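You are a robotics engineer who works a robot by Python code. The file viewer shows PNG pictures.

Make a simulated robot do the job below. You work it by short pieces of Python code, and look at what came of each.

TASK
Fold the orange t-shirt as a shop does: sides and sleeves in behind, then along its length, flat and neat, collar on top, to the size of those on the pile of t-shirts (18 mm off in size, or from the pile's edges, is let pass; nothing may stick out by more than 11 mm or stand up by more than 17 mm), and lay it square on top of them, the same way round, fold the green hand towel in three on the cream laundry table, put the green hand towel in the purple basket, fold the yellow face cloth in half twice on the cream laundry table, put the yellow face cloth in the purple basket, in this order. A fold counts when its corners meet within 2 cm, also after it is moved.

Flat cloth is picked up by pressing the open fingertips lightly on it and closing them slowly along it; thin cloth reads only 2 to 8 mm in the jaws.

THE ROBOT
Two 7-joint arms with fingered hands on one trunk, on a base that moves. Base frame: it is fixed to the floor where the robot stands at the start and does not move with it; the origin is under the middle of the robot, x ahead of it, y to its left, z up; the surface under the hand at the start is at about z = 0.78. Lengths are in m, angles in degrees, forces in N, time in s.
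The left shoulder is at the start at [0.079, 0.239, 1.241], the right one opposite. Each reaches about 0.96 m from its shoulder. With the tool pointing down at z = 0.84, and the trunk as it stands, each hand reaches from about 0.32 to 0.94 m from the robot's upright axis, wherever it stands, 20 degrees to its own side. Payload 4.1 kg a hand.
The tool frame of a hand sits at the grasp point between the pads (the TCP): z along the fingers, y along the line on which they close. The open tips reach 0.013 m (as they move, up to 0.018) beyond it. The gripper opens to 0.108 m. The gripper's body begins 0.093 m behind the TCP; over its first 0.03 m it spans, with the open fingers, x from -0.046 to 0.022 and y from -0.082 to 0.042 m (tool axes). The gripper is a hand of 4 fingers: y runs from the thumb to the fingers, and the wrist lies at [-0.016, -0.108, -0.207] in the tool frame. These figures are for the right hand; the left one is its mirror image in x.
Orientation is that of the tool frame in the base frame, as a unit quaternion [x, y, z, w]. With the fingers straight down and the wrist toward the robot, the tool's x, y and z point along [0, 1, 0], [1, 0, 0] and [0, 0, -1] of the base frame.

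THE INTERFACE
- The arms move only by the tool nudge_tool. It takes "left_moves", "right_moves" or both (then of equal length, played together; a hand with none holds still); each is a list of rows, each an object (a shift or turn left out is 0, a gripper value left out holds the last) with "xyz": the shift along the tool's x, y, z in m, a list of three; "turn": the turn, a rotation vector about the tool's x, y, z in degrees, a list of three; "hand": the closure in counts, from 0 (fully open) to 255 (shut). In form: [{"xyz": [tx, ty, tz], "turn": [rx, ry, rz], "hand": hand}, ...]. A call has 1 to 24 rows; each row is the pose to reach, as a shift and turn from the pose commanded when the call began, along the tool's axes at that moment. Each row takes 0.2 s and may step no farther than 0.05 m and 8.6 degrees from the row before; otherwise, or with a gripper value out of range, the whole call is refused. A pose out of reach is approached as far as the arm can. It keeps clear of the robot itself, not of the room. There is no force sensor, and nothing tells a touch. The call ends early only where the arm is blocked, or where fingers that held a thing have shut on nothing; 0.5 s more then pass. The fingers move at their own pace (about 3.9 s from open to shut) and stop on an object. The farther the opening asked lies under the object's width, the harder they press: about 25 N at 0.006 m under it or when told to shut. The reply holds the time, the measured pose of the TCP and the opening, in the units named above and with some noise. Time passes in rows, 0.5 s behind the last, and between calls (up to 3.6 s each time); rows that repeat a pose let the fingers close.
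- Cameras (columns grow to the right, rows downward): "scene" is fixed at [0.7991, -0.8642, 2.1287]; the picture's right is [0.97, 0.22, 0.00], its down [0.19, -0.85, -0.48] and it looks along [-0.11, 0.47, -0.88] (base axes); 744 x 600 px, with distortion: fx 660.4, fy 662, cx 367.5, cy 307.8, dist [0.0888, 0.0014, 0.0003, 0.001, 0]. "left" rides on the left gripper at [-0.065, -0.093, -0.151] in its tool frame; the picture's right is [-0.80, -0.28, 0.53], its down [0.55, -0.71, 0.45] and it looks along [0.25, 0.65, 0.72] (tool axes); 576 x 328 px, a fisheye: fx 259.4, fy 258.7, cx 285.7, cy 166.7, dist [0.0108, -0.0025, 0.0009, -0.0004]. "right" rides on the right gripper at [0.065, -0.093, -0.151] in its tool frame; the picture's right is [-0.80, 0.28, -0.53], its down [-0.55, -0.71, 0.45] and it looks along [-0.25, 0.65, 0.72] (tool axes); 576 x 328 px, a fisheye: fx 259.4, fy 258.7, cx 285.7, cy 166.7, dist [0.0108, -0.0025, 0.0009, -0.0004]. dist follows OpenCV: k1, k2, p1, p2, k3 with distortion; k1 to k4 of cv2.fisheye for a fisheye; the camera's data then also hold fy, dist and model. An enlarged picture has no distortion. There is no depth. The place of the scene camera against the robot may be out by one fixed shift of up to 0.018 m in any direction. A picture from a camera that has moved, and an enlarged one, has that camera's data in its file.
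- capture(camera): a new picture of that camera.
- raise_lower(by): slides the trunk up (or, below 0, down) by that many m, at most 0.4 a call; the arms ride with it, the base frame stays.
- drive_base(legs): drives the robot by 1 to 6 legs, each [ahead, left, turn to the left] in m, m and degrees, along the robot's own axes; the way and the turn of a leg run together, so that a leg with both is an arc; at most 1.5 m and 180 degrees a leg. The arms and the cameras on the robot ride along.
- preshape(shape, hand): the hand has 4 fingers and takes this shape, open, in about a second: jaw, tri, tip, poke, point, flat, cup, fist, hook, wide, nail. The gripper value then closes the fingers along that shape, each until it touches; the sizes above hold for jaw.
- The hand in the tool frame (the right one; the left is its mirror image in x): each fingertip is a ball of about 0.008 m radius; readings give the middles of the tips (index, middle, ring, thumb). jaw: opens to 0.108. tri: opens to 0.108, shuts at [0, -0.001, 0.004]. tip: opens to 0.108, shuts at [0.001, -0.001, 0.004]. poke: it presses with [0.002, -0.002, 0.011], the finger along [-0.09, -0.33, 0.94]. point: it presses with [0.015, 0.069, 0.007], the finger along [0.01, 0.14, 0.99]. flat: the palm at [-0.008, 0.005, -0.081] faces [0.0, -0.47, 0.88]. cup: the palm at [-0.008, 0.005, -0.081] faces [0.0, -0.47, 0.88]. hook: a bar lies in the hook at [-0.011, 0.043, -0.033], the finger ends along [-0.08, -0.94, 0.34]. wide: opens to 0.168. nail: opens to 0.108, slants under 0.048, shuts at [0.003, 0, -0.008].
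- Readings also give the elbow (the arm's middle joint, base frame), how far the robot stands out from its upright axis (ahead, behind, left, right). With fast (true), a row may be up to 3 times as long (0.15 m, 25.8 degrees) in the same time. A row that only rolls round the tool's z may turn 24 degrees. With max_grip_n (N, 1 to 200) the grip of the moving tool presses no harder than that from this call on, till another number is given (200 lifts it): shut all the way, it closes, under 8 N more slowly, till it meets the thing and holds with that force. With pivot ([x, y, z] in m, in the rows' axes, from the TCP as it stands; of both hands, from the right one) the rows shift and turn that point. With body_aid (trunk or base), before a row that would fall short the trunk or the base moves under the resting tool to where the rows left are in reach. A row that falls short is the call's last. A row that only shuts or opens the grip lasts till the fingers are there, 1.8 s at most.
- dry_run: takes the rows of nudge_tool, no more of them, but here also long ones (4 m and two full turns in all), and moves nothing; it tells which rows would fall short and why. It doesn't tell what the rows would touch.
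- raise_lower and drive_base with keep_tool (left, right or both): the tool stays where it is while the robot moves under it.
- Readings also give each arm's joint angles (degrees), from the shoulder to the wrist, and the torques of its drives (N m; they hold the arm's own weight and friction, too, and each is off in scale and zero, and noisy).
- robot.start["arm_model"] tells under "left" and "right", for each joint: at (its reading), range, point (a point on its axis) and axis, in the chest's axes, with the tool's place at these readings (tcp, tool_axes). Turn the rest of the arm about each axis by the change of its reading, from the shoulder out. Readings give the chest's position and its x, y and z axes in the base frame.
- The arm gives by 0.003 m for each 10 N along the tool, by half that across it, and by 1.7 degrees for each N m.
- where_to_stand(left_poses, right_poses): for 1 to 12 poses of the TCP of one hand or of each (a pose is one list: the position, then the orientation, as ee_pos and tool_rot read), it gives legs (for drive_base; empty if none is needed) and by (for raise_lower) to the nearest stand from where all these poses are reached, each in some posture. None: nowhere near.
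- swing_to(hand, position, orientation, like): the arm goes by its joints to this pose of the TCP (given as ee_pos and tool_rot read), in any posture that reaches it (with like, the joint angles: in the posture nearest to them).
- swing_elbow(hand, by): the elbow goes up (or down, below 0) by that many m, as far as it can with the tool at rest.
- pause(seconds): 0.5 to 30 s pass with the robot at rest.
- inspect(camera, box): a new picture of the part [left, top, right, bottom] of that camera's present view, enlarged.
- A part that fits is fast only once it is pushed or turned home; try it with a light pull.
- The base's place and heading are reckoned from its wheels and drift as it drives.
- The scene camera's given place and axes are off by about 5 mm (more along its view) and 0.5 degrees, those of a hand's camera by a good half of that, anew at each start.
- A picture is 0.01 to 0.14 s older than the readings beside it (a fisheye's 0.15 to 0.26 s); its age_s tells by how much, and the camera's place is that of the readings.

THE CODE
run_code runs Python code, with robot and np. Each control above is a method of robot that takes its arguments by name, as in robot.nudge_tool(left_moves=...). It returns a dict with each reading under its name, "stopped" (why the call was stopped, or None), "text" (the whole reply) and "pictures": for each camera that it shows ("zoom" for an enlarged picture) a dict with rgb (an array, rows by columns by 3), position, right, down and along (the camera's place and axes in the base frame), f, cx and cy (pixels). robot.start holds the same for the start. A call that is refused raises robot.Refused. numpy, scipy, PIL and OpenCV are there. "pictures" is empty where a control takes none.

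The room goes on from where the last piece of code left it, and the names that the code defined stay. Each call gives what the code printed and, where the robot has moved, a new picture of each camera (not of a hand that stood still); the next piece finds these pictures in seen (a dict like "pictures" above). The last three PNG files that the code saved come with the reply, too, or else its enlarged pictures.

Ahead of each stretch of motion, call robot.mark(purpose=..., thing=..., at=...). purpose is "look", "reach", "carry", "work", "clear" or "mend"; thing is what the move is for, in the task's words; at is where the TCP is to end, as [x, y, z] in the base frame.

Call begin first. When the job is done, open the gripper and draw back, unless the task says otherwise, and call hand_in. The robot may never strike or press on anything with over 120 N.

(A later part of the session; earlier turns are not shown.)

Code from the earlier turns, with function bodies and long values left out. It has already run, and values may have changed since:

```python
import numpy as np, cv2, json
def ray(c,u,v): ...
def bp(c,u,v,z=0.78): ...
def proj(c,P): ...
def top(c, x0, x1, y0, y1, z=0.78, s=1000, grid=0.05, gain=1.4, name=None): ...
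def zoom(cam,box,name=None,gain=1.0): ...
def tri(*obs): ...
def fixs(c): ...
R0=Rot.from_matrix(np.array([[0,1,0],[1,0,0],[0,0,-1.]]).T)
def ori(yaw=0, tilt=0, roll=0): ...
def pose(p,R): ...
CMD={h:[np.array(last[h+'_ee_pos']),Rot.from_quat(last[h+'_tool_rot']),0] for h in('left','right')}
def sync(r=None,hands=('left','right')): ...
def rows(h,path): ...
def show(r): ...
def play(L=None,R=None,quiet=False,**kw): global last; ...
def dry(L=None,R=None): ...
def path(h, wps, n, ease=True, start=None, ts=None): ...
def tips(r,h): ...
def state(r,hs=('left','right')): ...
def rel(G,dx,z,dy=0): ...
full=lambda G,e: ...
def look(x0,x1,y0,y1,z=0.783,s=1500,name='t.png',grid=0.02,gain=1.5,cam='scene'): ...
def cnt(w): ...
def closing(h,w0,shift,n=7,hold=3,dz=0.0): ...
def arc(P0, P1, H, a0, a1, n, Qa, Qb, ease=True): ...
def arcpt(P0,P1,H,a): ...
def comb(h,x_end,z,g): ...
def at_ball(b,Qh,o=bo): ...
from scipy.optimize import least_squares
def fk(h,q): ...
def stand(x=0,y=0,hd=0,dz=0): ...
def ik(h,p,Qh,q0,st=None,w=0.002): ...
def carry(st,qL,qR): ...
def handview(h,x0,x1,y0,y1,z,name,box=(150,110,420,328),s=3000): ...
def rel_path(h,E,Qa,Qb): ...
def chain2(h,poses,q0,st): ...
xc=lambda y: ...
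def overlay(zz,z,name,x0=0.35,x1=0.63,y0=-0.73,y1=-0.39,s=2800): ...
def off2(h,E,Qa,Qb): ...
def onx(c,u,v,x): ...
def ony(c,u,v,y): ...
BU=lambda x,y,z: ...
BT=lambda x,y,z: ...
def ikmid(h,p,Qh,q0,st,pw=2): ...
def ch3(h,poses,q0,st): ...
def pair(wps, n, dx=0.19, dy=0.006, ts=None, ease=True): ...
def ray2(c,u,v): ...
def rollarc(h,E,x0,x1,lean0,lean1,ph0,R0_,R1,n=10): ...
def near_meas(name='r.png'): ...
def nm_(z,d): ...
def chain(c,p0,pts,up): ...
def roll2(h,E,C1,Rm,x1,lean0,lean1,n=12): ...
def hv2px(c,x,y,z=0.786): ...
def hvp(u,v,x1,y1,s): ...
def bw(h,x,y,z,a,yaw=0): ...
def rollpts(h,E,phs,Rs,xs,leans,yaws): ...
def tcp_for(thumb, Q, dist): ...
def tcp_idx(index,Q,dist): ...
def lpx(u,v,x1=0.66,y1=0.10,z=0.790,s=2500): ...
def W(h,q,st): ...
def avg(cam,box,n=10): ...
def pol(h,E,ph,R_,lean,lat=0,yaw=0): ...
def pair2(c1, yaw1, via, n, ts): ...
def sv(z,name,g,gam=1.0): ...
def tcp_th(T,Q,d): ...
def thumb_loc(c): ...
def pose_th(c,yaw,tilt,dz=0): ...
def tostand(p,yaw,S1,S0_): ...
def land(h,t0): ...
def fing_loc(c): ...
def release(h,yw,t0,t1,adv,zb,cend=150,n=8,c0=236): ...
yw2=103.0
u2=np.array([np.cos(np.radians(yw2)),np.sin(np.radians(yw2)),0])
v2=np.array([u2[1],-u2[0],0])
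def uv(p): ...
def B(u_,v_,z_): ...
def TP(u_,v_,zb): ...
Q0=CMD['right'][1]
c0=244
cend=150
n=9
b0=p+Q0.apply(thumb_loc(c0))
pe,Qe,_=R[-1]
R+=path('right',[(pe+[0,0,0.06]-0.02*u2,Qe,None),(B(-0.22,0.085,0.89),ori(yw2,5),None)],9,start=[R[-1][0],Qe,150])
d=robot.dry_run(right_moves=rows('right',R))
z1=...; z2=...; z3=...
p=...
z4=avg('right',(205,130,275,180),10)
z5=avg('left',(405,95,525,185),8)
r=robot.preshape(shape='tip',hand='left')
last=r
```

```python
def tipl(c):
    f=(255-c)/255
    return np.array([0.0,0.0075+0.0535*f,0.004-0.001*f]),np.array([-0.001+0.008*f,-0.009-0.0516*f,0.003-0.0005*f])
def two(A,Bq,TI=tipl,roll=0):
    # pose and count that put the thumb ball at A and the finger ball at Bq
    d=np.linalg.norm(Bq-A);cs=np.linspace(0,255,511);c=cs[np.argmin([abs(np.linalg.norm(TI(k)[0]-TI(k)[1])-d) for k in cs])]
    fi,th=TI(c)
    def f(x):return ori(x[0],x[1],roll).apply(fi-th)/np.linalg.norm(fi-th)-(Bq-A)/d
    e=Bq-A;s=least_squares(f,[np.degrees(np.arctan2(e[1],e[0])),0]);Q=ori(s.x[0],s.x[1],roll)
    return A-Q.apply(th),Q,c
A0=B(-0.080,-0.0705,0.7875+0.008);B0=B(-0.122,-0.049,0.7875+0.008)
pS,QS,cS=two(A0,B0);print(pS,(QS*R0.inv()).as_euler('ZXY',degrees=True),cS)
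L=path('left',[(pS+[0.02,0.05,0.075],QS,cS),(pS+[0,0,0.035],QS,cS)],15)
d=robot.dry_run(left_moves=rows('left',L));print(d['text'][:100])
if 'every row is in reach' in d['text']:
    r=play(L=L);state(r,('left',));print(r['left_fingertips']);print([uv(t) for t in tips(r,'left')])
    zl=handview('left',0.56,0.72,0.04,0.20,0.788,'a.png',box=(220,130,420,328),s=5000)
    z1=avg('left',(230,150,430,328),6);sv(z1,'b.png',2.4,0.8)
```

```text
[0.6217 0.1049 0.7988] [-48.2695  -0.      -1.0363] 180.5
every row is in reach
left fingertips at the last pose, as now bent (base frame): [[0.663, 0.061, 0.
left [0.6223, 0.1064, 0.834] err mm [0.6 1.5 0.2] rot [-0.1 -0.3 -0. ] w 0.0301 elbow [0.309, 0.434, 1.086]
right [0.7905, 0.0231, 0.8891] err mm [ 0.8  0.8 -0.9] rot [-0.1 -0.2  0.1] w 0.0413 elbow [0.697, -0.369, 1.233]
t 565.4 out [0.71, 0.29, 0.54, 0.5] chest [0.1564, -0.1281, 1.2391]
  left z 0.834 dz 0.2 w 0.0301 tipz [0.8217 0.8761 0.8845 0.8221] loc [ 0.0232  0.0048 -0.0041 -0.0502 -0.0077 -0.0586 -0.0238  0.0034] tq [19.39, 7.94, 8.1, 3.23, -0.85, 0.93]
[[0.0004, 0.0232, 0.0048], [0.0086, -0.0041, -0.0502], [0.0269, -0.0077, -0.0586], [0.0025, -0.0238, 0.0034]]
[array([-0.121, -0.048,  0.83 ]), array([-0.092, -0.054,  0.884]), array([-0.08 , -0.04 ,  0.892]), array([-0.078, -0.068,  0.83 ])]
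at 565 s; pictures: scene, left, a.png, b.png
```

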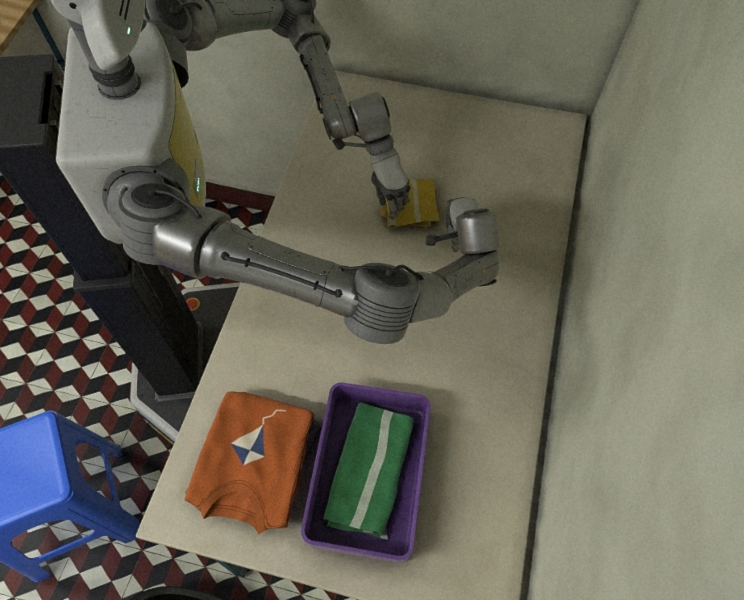

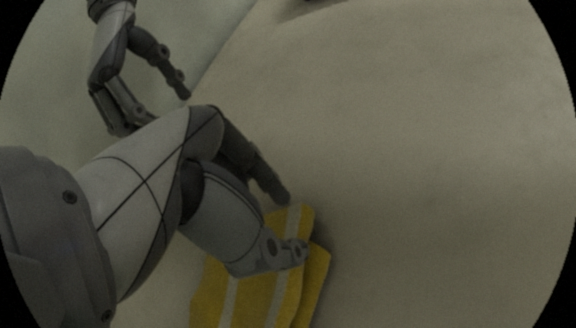

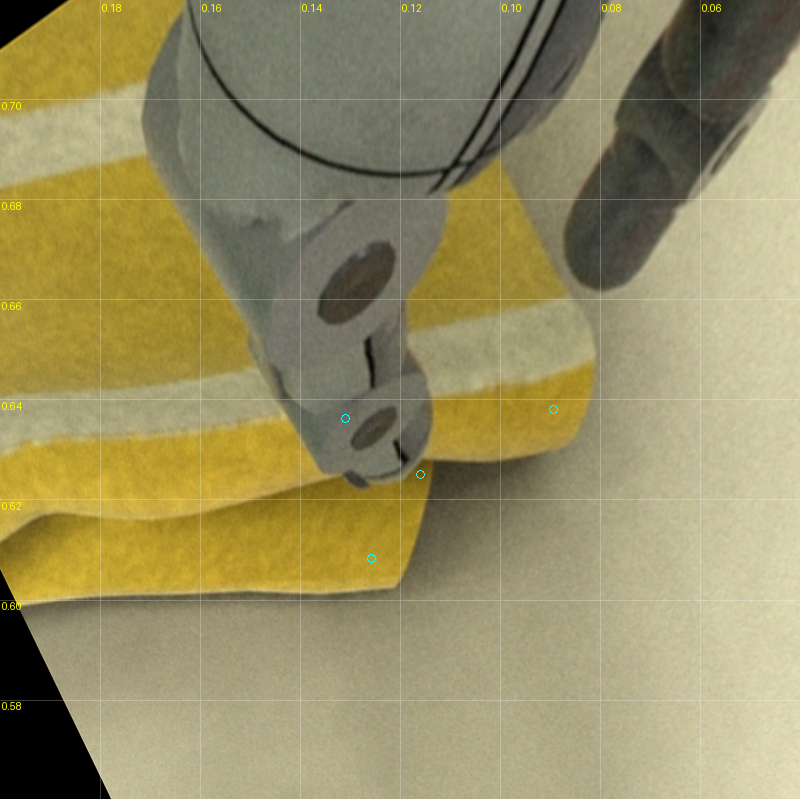

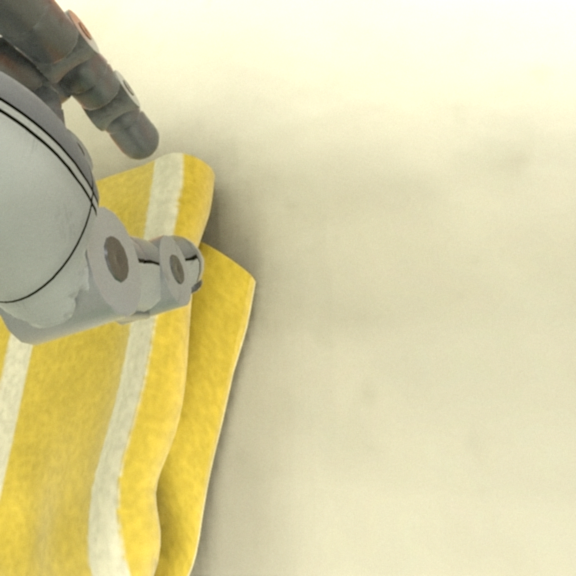

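```python
pS2=pS-0.002*v2-0.0005*u2;pS2[2]=0.7978
L=[(pS2+[0,0,dz],QS,None) for dz in(0.018,0.007,0.002,0,0)]
Ath=pS2+QS.apply(tipl(cS)[1]);n=8;cE=232
for i in range(1,n+1):
    c=cS+(cE-cS)*i/n;cl=cS+(cE-cS)*max(0,(i-0.3)/n)
    L.append((Ath-QS.apply(tipl(cl)[1]),QS,c))
L.append((Ath-QS.apply(tipl(cE)[1]),QS,cE))
robot.mark(purpose='mend',thing='yellow face cloth',at=[float(a) for a in L[-1][0]])
r=play(L=L,max_grip_n=14);state(r,('left',));print([uv(t) for t in tips(r,'left')])
z1=avg('left',(230,150,430,328),6);sv(z1,'a.png',2.4,0.8)
z2=avg('right',(140,40,310,190),6);sv(z2,'b.png',2.6,0.8)
z3=fixs(avg('scene',(370,160,470,245),6));sv(z3,'c.png',2.2,0.8)
```

```text
left [0.6146, 0.1139, 0.7986] err mm [0.5 1.1 0.9] rot [-0.1 -0.3 -0. ] w 0.0106 elbow [0.296, 0.431, 1.068]
right [0.7904, 0.023, 0.8892] err mm [ 0.7  0.7 -0.8] rot [-0.1 -0.2  0.1] w 0.0413 elbow [0.697, -0.369, 1.233]
t 568.7 out [0.71, 0.29, 0.54, 0.5] chest [0.1561, -0.1283, 1.2392]
  left z 0.7986 dz 0.9 w 0.0106 tipz [0.7878 0.8543 0.8615 0.7883] loc [ 0.0071  0.003  -0.0033 -0.0638 -0.0042 -0.071  -0.0103  0.0021] tq [16.64, 9.04, 6.69, 2.91, -0.67, 0.41]
[array([-0.099, -0.063,  0.796]), array([-0.083, -0.059,  0.862]), array([-0.073, -0.044,  0.87 ]), array([-0.083, -0.071,  0.796])]
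at 569 s; pictures: scene, left, a.png, b.png, c.png
```

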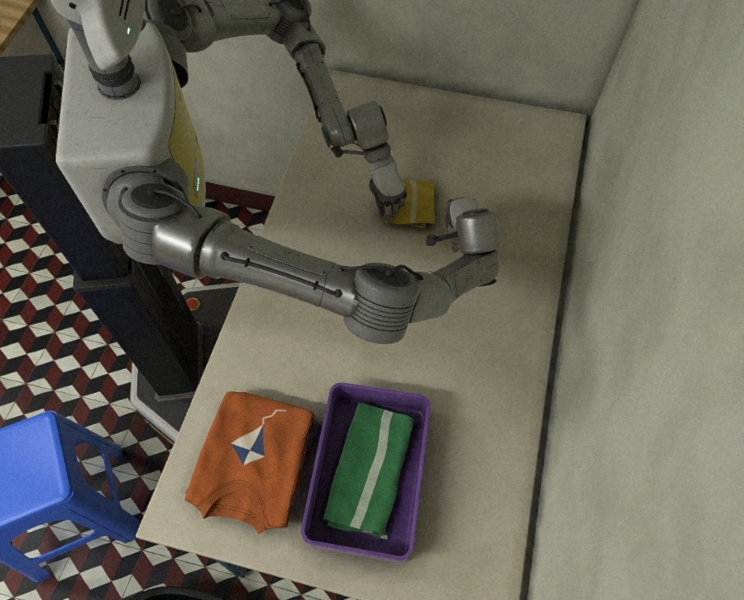

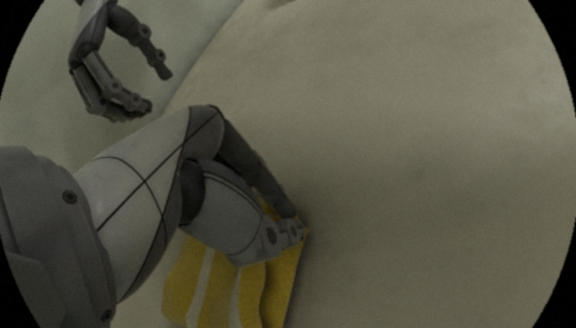

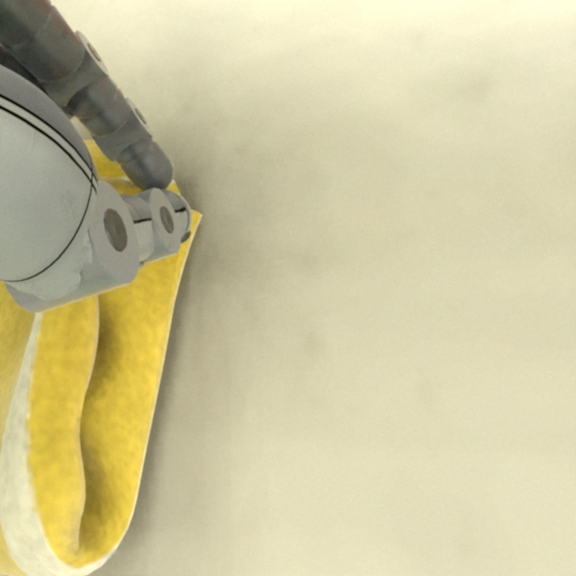

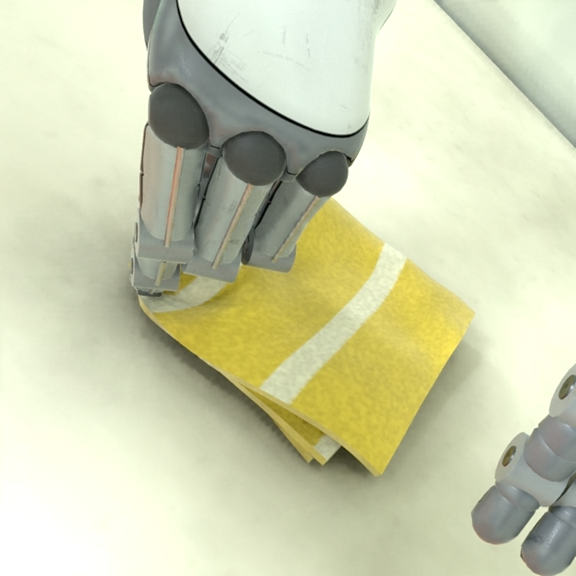

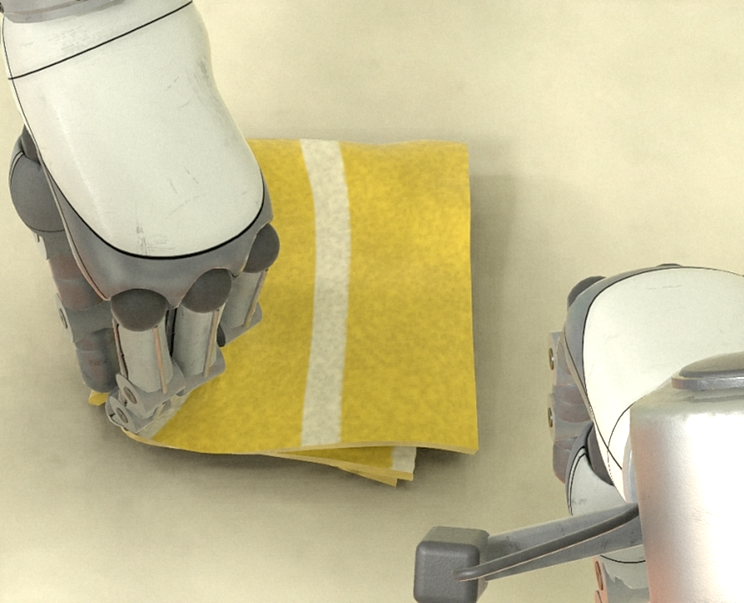

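```python
ft=np.array(last['left_fingertips']);fi,th=ft[0],ft[3]
p=CMD['left'][0].copy();Ath=p+QS.apply(th);y0_=-48.3;L=[]
n=8
for i in range(1,n+1):
    f=i/n;Q=ori(y0_+54*f,-1+21*np.clip((f-0.3)/0.7,0,1));L.append((Ath-Q.apply(th),Q,None))
Ix=L[-1][0]+L[-1][1].apply(fi);print('index',uv(Ix),Ix[2]-0.008)
Ix[2]=0.7932+0.008
ys=[5,1,-6,-14,-22.3,-30.6,-39,-47.3,-55.6,-64,-72,-79,-83];ts_=[12,5,0.5,-2.5,-4.5,-6.5,-8.3,-10,-12,-13.5,-15,-16,-17]
ys=[5.7,4,0,-6,-13.5,-21.7,-30,-38.4,-46.8,-55.2,-63.6,-72,-79,-83];ts_=[11.8,3.7,-3.5,-9.3,-13.2,-15.5,-17,-18,-18,-18,-18,-18,-18,-18]
for y_,t_ in zip(ys,ts_):
    Q=ori(y_,t_);L.append((Ix-Q.apply(fi),Q,None))
print(np.round(np.degrees([(L[i][1].inv()*L[i+1][1]).magnitude() for i in range(len(L)-1)]),1))
d=robot.dry_run(left_moves=rows('left',L));print(d['text'][:200])
```

```text
index [-0.087 -0.055  0.801] 0.792531962602096
[6.7 7.1 7.7 7.7 7.7 7.7 7.7 8.2 8.3 8.2 8.3 8.5 8.5 8.4 8.5 8.4 8.4 8.4
 8.4 7.  4. ]
every row is in reach
left fingertips at the last pose, as now bent (base frame): [[0.624, 0.122, 0.801], [0.636, 0.112, 0.867], [0.654, 0.113, 0.875], [0.623, 0.138, 0.807]]
at 569 s; pictures: scene
```

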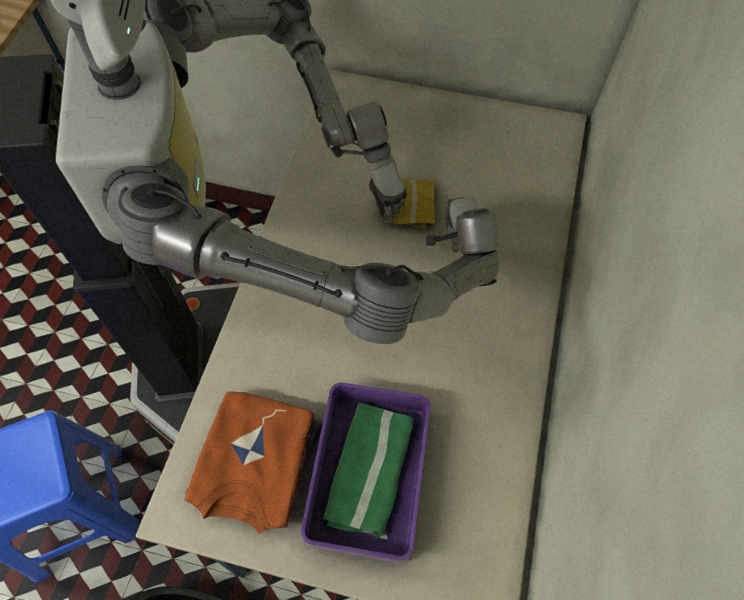

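```python
L2=L[8:]
robot.mark(purpose='mend',thing='yellow face cloth',at=[float(a) for a in L[7][0]])
r=play(L=L[:8]);state(r,('left',));print([uv(t) for t in tips(r,'left')])
z1=avg('left',(130,150,400,328),6);sv(z1,'a.png',2.4,0.8)
z2=avg('right',(140,40,310,190),6);sv(z2,'b.png',2.6,0.8)
z3=fixs(avg('scene',(370,160,470,245),6));sv(z3,'c.png',2.2,0.8)
```

```text
left [0.6155, 0.1229, 0.8007] err mm [ 0.1  1.2 -0.2] rot [-0.3  0.   0.3] w 0.0064 elbow [0.165, 0.308, 0.907]
right [0.7906, 0.0226, 0.8892] err mm [ 0.9  0.3 -0.8] rot [-0.  -0.2  0.1] w 0.0413 elbow [0.697, -0.369, 1.232]
t 570.8 out [0.71, 0.29, 0.48, 0.5] chest [0.1555, -0.129, 1.24]
  left z 0.8007 dz -0.2 w 0.0064 tipz [0.7921 0.8398 0.8486 0.7858] loc [ 0.0086  0.0038 -0.0044 -0.0518 -0.0069 -0.0621 -0.011   0.0033] tq [11.32, 3.55, 3.9, 6.81, -1.38, 0.68]
[array([-0.086, -0.053,  0.8  ]), array([-0.071, -0.083,  0.848]), array([-0.052, -0.086,  0.857]), array([-0.082, -0.071,  0.794])]
at 571 s; pictures: scene, left, a.png, b.png, c.png
```

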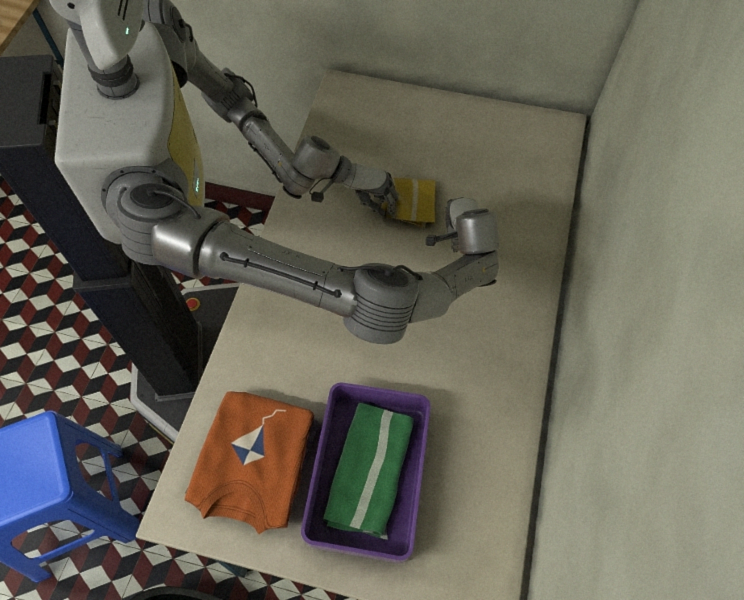

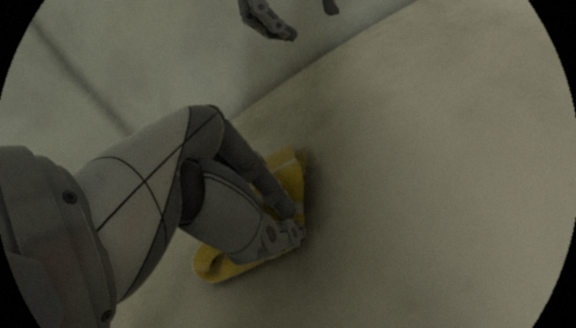

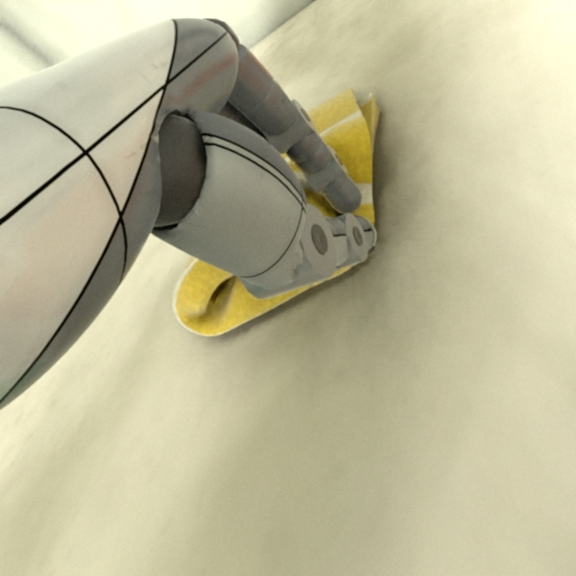

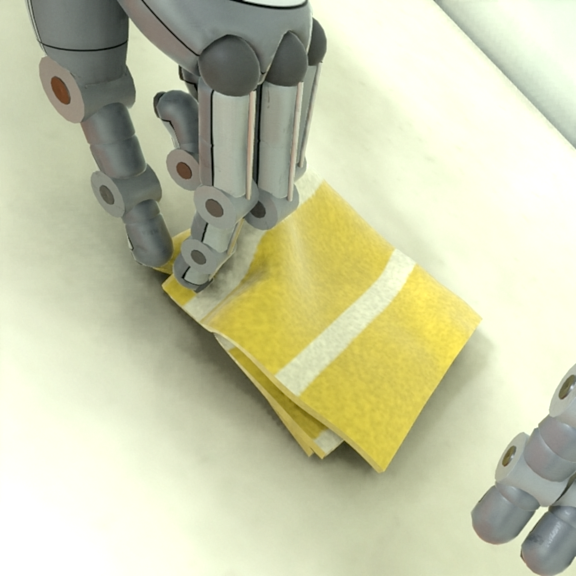

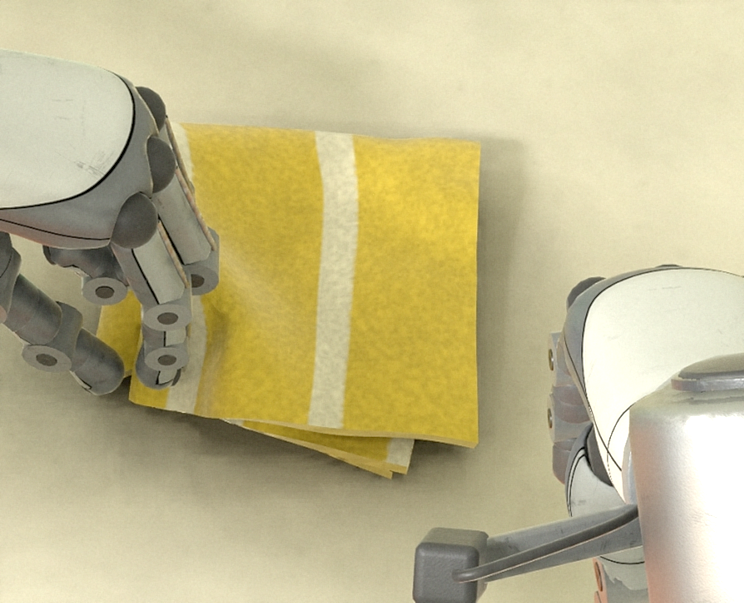

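```python
for nm,o in {'T_R':((z2,383,471),(z3,477,444)),'B_R':((z2,323,458),(z3,408,471)),'B_L':((z2,310,457),(z3,391,477)),'crestfree':((z2,480,321),(z3,480,142)),'stripe crest':((z2,397,248),(z3,317,131)),'crest stripe2':((z2,323,181),(z3,182,124)),'toptube':((z2,163,286),(z3,130,401))}.items():
    p,e=tri(*o);print(nm,uv(p),np.round(e,4))
print('kink',[uv(bp(z1,178,316,zz)).tolist() for zz in(0.79,0.80,0.81)],'low',[uv(bp(z1,212,336,zz)).tolist() for zz in(0.783,0.79)])
print('bot edge',uv(bp(z3,230,421,0.785)),uv(bp(z3,100,325,0.785)),uv(bp(z2,168,272,0.785)))
```

```text
T_R [-0.112  0.059  0.791] [0.0001 0.0001]
B_R [-0.12   0.035  0.786] [0.0002 0.0002]
B_L [-0.114  0.031  0.774] [0. 0.]
crestfree [0.018 0.067 0.796] [0.0004 0.0004]
stripe crest [0.02  0.008 0.8  ] [0.0001 0.0001]
crest stripe2 [ 0.017 -0.041  0.807] [0.0002 0.0002]
toptube [-0.087 -0.061  0.784] [0.0007 0.0007]
kink [[0.036, -0.034, 0.79], [0.022, -0.048, 0.8], [0.008, -0.063, 0.81]] low [[0.015, -0.056, 0.783], [0.007, -0.064, 0.79]]
bot edge [-0.098 -0.026  0.785] [-0.056 -0.071  0.785] [-0.079 -0.063  0.785]
at 571 s; pictures: none, as the robot has not moved
```

```python
ft=np.array(last['left_fingertips']);fi=(fi+ft[0])/2
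Ix=CMD['left'][0]+CMD['left'][1].apply(fi);print(Ix[2]-0.008);Ix[2]=0.7910+0.008
L=[]
for y_,t_ in zip(ys,ts_):
    Q=ori(y_,t_);L.append((Ix-Q.apply(fi),Q,None))
robot.mark(purpose='mend',thing='yellow face cloth',at=[float(a) for a in B(-0.03,-0.048,0.805)])
r=play(L=L,quiet=True);state(r,('left',));print([uv(t) for t in tips(r,'left')])
z1=avg('left',(200,150,400,328),6);sv(z1,'a.png',2.4,0.8)
z2=avg('right',(140,40,310,190),6);sv(z2,'b.png',2.6,0.8)
z3=fixs(avg('scene',(370,160,470,245),6));sv(z3,'c.png',2.2,0.8)
```

```text
0.792412600661276
  left z 0.8048 dz 0.1 w 0.009 tipz [0.7883 0.8474 0.8556 0.798 ] loc [ 0.0127  0.0048 -0.0039 -0.052  -0.0071 -0.0596 -0.0128  0.0029] tq [20.38, 6.75, 7.89, 3.31, -0.54, 0.38]
[array([-0.09 , -0.053,  0.796]), array([-0.093, -0.043,  0.855]), array([-0.094, -0.024,  0.864]), array([-0.067, -0.049,  0.806])]
at 574 s; pictures: scene, left, a.png, b.png, c.png
```

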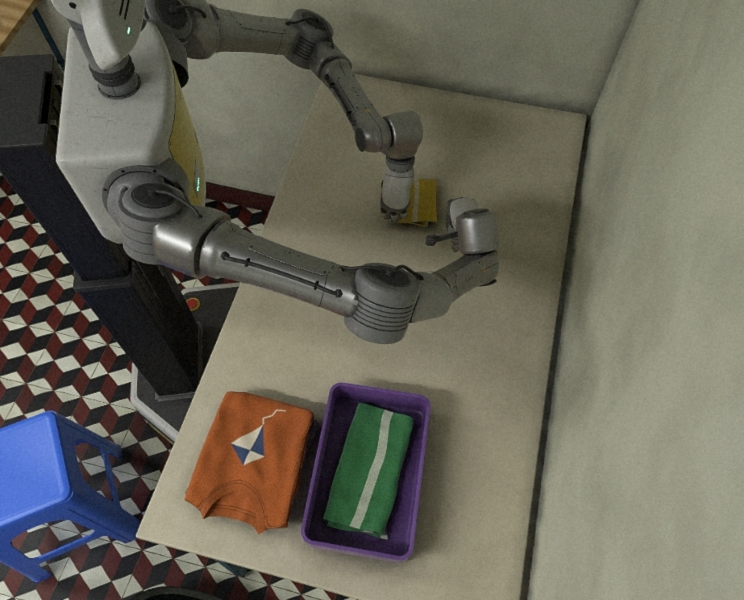

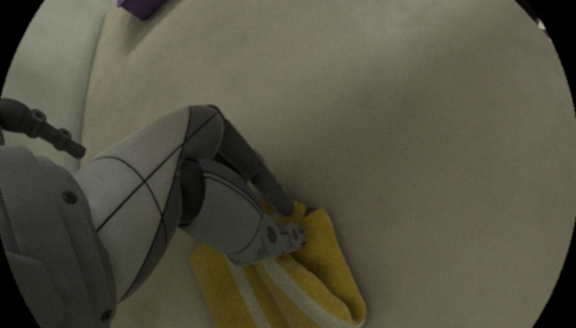

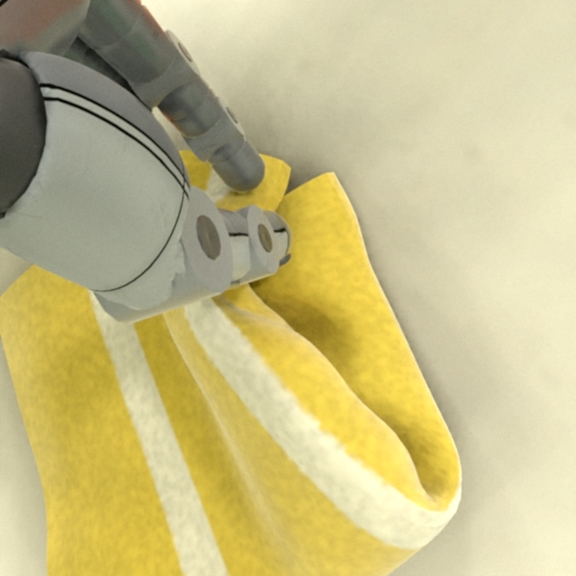

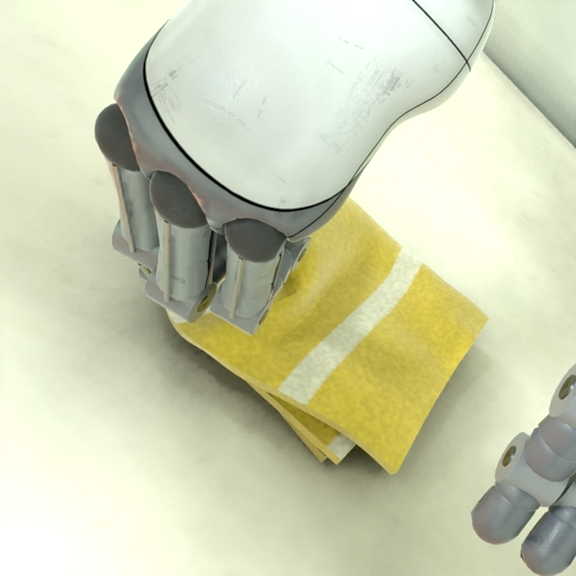

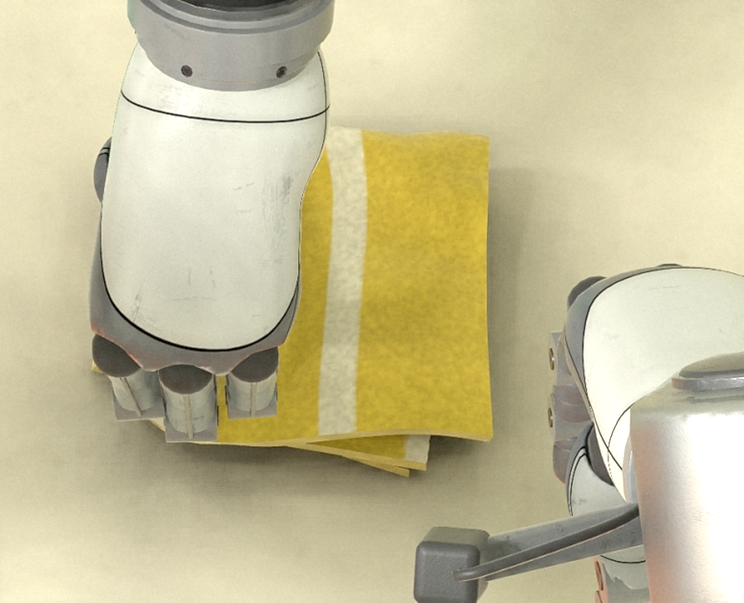

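```python
for nm,(a,b,zz) in {'bot corner':(333,172,0.786),'bot end':(283,196,0.787),'apex1':(372,270,0.785),'apex2':(418,370,0.785),'apex3':(456,452,0.787),'top corner':(291,165,0.787),'top end':(262,154,0.788),'top side':(280,203,0.79),'arch foot':(250,285,0.80),'kink':(458,505,0.80)}.items():
    print(nm,uv(bp(z1,a,b,zz)))
for nm,(a,b,zz) in {'T_R':(491,440,0.792),'B_R':(427,468,0.788),'B_L':(408,475,0.785),'crestfree':(488,135,0.797)}.items():print(nm,uv(bp(z3,a,b,zz)))
print(last['left_fingertips'],CMD['left'][2])
```

```text
bot corner [-0.073 -0.073  0.786]
bot end [-0.077 -0.055  0.787]
apex1 [-0.043 -0.065  0.785]
apex2 [-0.014 -0.06   0.785]
apex3 [ 0.007 -0.056  0.787]
top corner [-0.084 -0.063  0.787]
top end [-0.092 -0.057  0.788]
top side [-0.075 -0.054  0.79 ]
arch foot [-0.059 -0.035  0.8  ]
kink [ 0.013 -0.053  0.8  ]
T_R [-0.111  0.064  0.792]
B_R [-0.12   0.042  0.788]
B_L [-0.121  0.035  0.785]
crestfree [0.02  0.07  0.797]
[[-0.0006, 0.0127, 0.0048], [0.0094, -0.0039, -0.052], [0.0276, -0.0071, -0.0596], [0.0, -0.0128, 0.0029]] 232
at 574 s; pictures: none, as the robot has not moved
```

```python
Ix0=CMD['left'][0]+CMD['left'][1].apply(tipl(232)[0]);print(uv(Ix0));Ix0[2]=0.7865+0.008
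L=[]
for c,y_,tb in [(222,-79,0.7985),(210,-74,0.799),(198,-69,0.798),(190,-66,0.7945),(190,-66,0.789),(190,-66,0.7855),(190,-66,0.7852)]:
    fi_,th_=tipl(c);dd=np.linalg.norm(fi_-th_)
    t_=-np.degrees(np.arcsin((tb-0.7865)/dd))+1.2;Q=ori(y_,t_);L.append((Ix0-Q.apply(fi_),Q,c))
Ath=L[-1][0]+L[-1][1].apply(tipl(190)[1]);print('thumb',uv(Ath),Ath[2]-0.008)
n=7
for i in range(1,n+2):
    f=min(1,i/n);c=190+(241-190)*f;cl=190+(241-190)*min(1,(i-0.3)/n);fi_,th_=tipl(cl);dd=np.linalg.norm(fi_-th_)
    zi=0.7865+0.0045*np.clip((f-0.3)/0.45,0,1)
    Q=ori(-66,np.degrees(np.arcsin((zi-0.7852)/dd))+1.5);L.append((Ath-Q.apply(th_),Q,c))
print(np.round([(q[1]*R0.inv()).as_euler('ZXY',degrees=True)[2] for q in L],1))
al=[CMD['left'][1]]+[q[1] for q in L];print(np.round(np.degrees([(al[i].inv()*al[i+1]).magnitude() for i in range(len(L))]),1))
robot.mark(purpose='mend',thing='yellow face cloth',at=[float(a) for a in L[-1][0]])
r=play(L=L,quiet=True);state(r,('left',));print([uv(t) for t in tips(r,'left')])
z1=avg('left',(200,150,400,328),6);sv(z1,'a.png',2.4,0.8)
z2=avg('right',(140,40,310,190),6);sv(z2,'b.png',2.6,0.8)
z3=fixs(avg('scene',(370,160,470,245),6));sv(z3,'c.png',2.2,0.8)
```

```text
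[-0.092 -0.053  0.797]
thumb [-0.049 -0.06   0.793] 0.7851661462943867
[ 22.3  19.7  15.5   9.4   2.1  -2.5  -2.9  -3.3  -3.5  -5.7  -8.7 -12.2
 -14.3 -16.  -16.6]
[5.9 5.6 6.5 6.8 7.3 4.6 0.4 0.4 0.1 2.3 2.9 3.6 2.  1.7 0.6]
  left z 0.7996 dz 0.2 w 0.0122 tipz [0.7914 0.8507 0.8581 0.789 ] loc [ 0.0135  0.0043 -0.0039 -0.0629 -0.0052 -0.0711 -0.0039  0.0015] tq [16.41, 9.62, 6.99, 3.66, -0.16, 0.55]
[array([-0.071, -0.054,  0.799]), array([-0.034, -0.051,  0.859]), array([-0.027, -0.035,  0.866]), array([-0.054, -0.059,  0.797])]
at 578 s; pictures: scene, left, a.png, b.png, c.png
```

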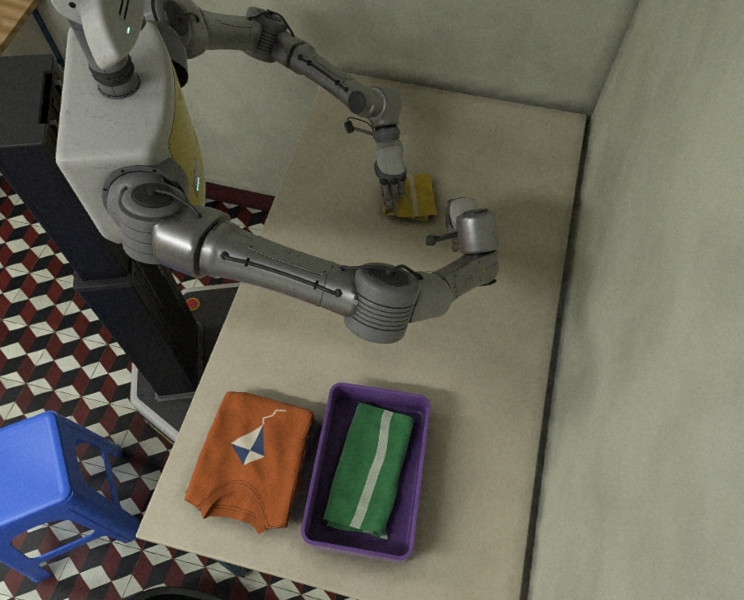

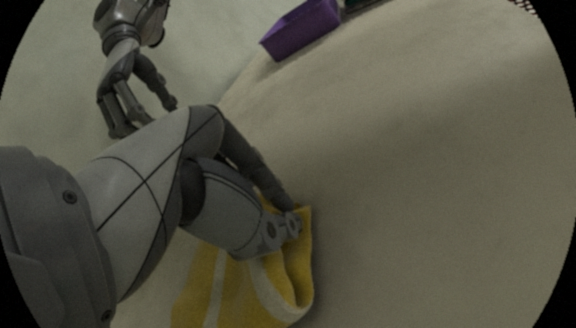

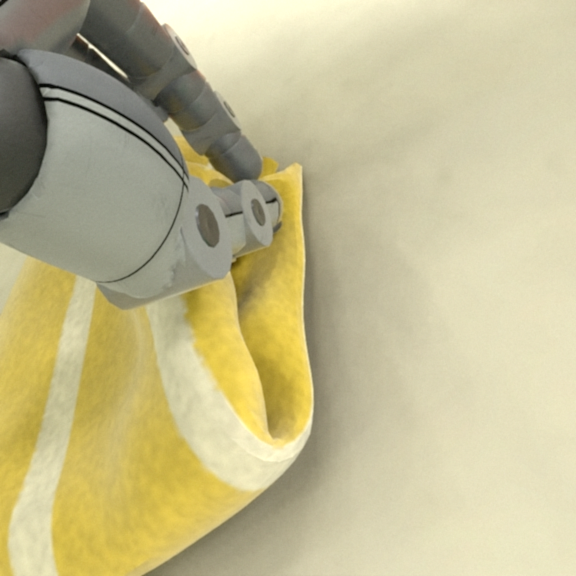

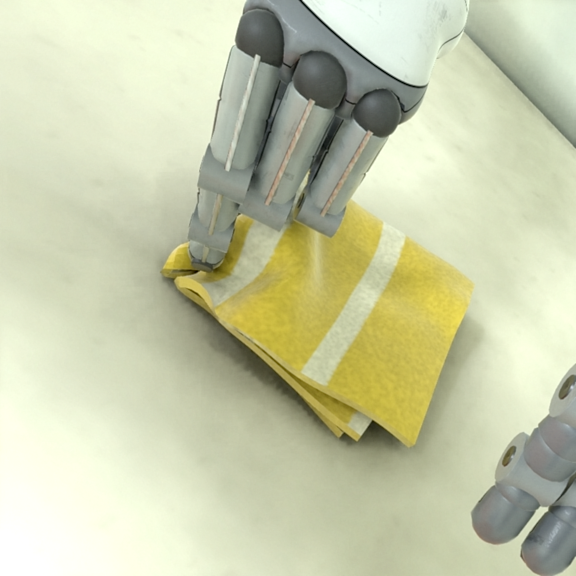

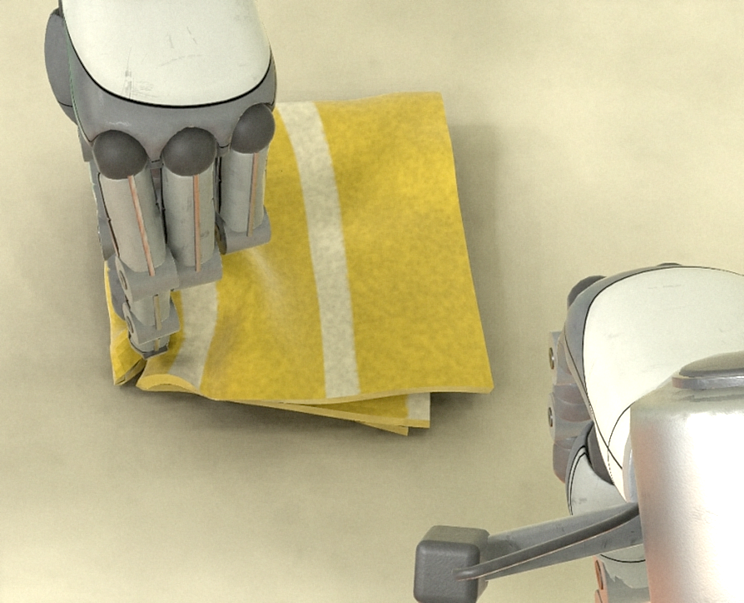

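```python
print('kink',[uv(bp(z1,300,452,zz)).tolist() for zz in(0.795,0.805)],'ridge',[uv(bp(z1,185,400,zz)).tolist() for zz in(0.815,0.825)])
Ix=CMD['left'][0]+CMD['left'][1].apply(tipl(241)[0]);print(uv(Ix),Ix[2]-0.008);Ix[2]=0.7902+0.008;Ix=Ix-0.002*u2
L=[]
seq=[(241,-67,9),(241,-69,1),(238,-71,-6.5),(226,-74,-13),(214,-77,-18),(202,-78,-19),(190,-78,-18),(178,-78,-14),(166,-78,-9),(154,-78,-5.5)]
for c in np.linspace(141,6,12):
    dd=0.017+0.105*(255-c)/255;seq.append((c,-78,-np.degrees(np.arcsin(0.0055/dd))+0.8))
cp=241
for c,y_,t_ in seq:
    Q=ori(y_,t_);L.append((Ix-Q.apply(tipl(0.7*c+0.3*cp)[0]),Q,c));cp=c
L.append((Ix-Q.apply(tipl(cp)[0]),Q,cp))
al=[CMD['left'][1]]+[q[1] for q in L];print(np.round(np.degrees([(al[i].inv()*al[i+1]).magnitude() for i in range(len(L))]),1))
robot.mark(purpose='mend',thing='yellow face cloth',at=[float(a) for a in L[-1][0]])
r=play(L=L[:13],quiet=True);L3=L[13:];state(r,('left',));print([uv(t) for t in tips(r,'left')])
z1=avg('left',(200,130,420,328),6);sv(z1,'a.png',2.4,0.8)
z2=avg('right',(140,40,310,190),6);sv(z2,'b.png',2.6,0.8)
z3=fixs(avg('scene',(370,160,470,245),6));sv(z3,'c.png',2.2,0.8)
```

```text
kink [[0.014, -0.069, 0.795], [0.018, -0.075, 0.805]] ridge [[0.007, -0.053, 0.815], [0.012, -0.062, 0.825]]
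[-0.07  -0.055  0.799] 0.7905875759209697
[7.6 8.2 7.8 7.2 5.8 1.4 1.  4.  5.  3.5 1.4 0.4 0.3 0.3 0.2 0.2 0.2 0.2
 0.2 0.1 0.1 0.1 0. ]
  left z 0.8035 dz -0.3 w 0.0534 tipz [0.7897 0.8464 0.8557 0.7944] loc [ 0.0362  0.0038 -0.0038 -0.0508 -0.0079 -0.0598 -0.0357  0.003 ] tq [19.69, 9.11, 8.11, 3.14, -0.31, 0.59]
[array([-0.071, -0.054,  0.798]), array([-0.034, -0.044,  0.854]), array([-0.031, -0.026,  0.864]), array([ 0.001, -0.05 ,  0.802])]
at 581 s; pictures: scene, left, a.png, b.png, c.png
```

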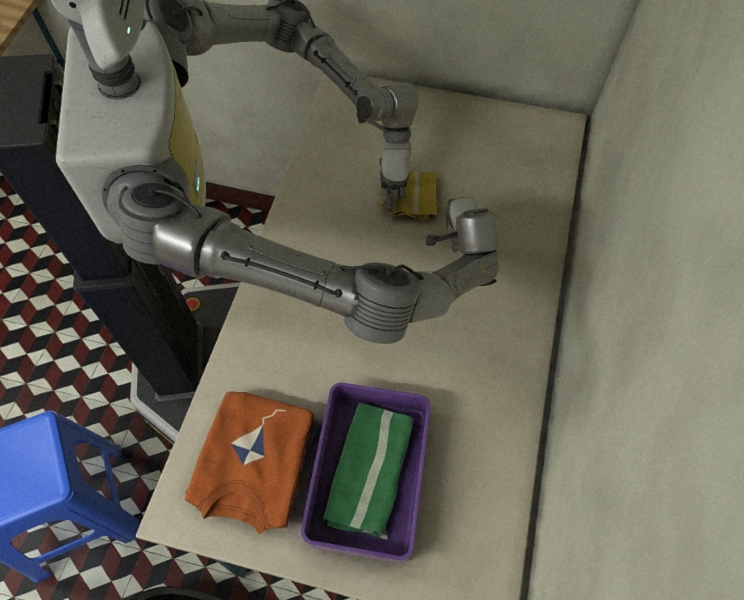

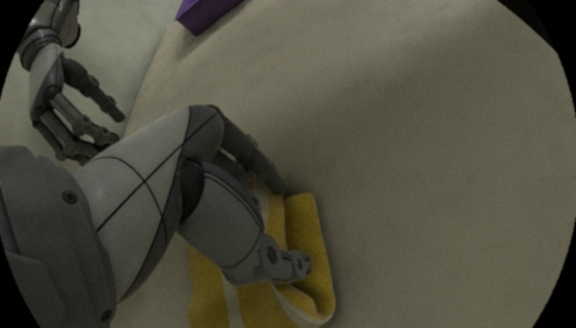

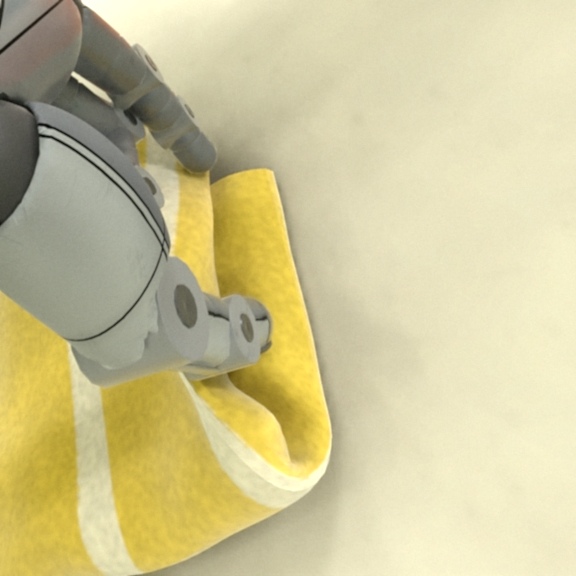

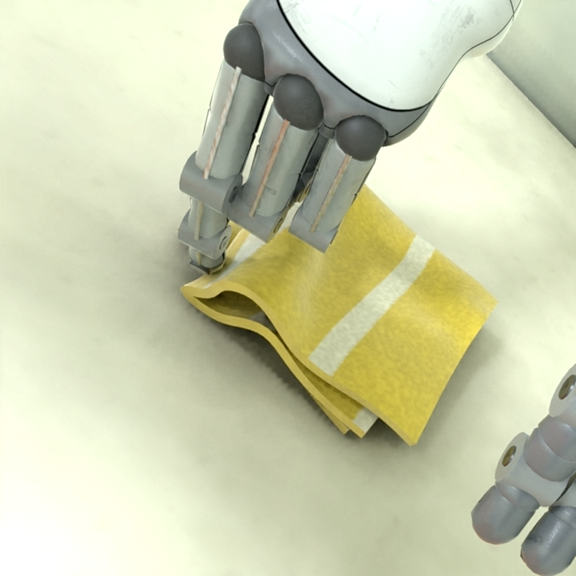

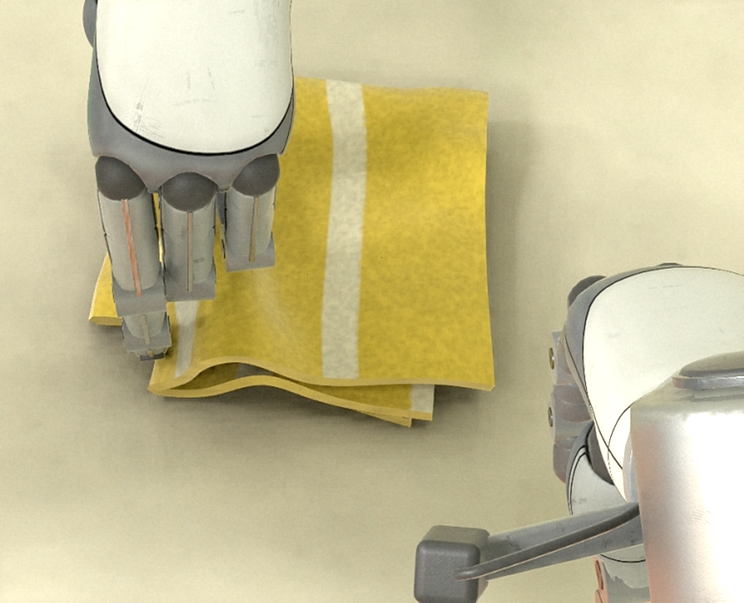

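```python
p=CMD['left'][0].copy();Q=CMD['left'][1]
pe=p+[0,0,0.055]+0.005*u2-0.005*v2
robot.mark(purpose='mend',thing='yellow face cloth',at=[float(a) for a in pe])
L=[(p+[0,0,0.005]-0.002*v2,Q,None),(p+[0,0,0.016]-0.005*v2,Q,None),(p+[0,0,0.035]-0.005*v2+0.002*u2,ori(-72,-4),None),(pe,ori(-66,-4),None)]
r=play(L=L,quiet=True);state(r,('left',));print([uv(t) for t in tips(r,'left')])
z1=avg('left',(200,160,400,328),6);sv(z1,'a.png',2.4,0.8)
z2=avg('right',(140,40,310,190),6);sv(z2,'b.png',2.6,0.8)
z3=fixs(avg('scene',(370,160,470,245),6));sv(z3,'c.png',2.2,0.8)
```

```text
left z 0.8585 dz -0.3 w 0.057 tipz [0.8442 0.9015 0.9108 0.8497] loc [ 0.0374  0.0038 -0.0038 -0.0508 -0.0079 -0.0598 -0.0363  0.0032] tq [18.91, 9.35, 8.1, 2.87, -0.48, 0.72]
[array([-0.067, -0.052,  0.852]), array([-0.028, -0.049,  0.909]), array([-0.021, -0.033,  0.919]), array([ 0.006, -0.062,  0.858])]
at 582 s; pictures: scene, left, a.png, b.png, c.png
```

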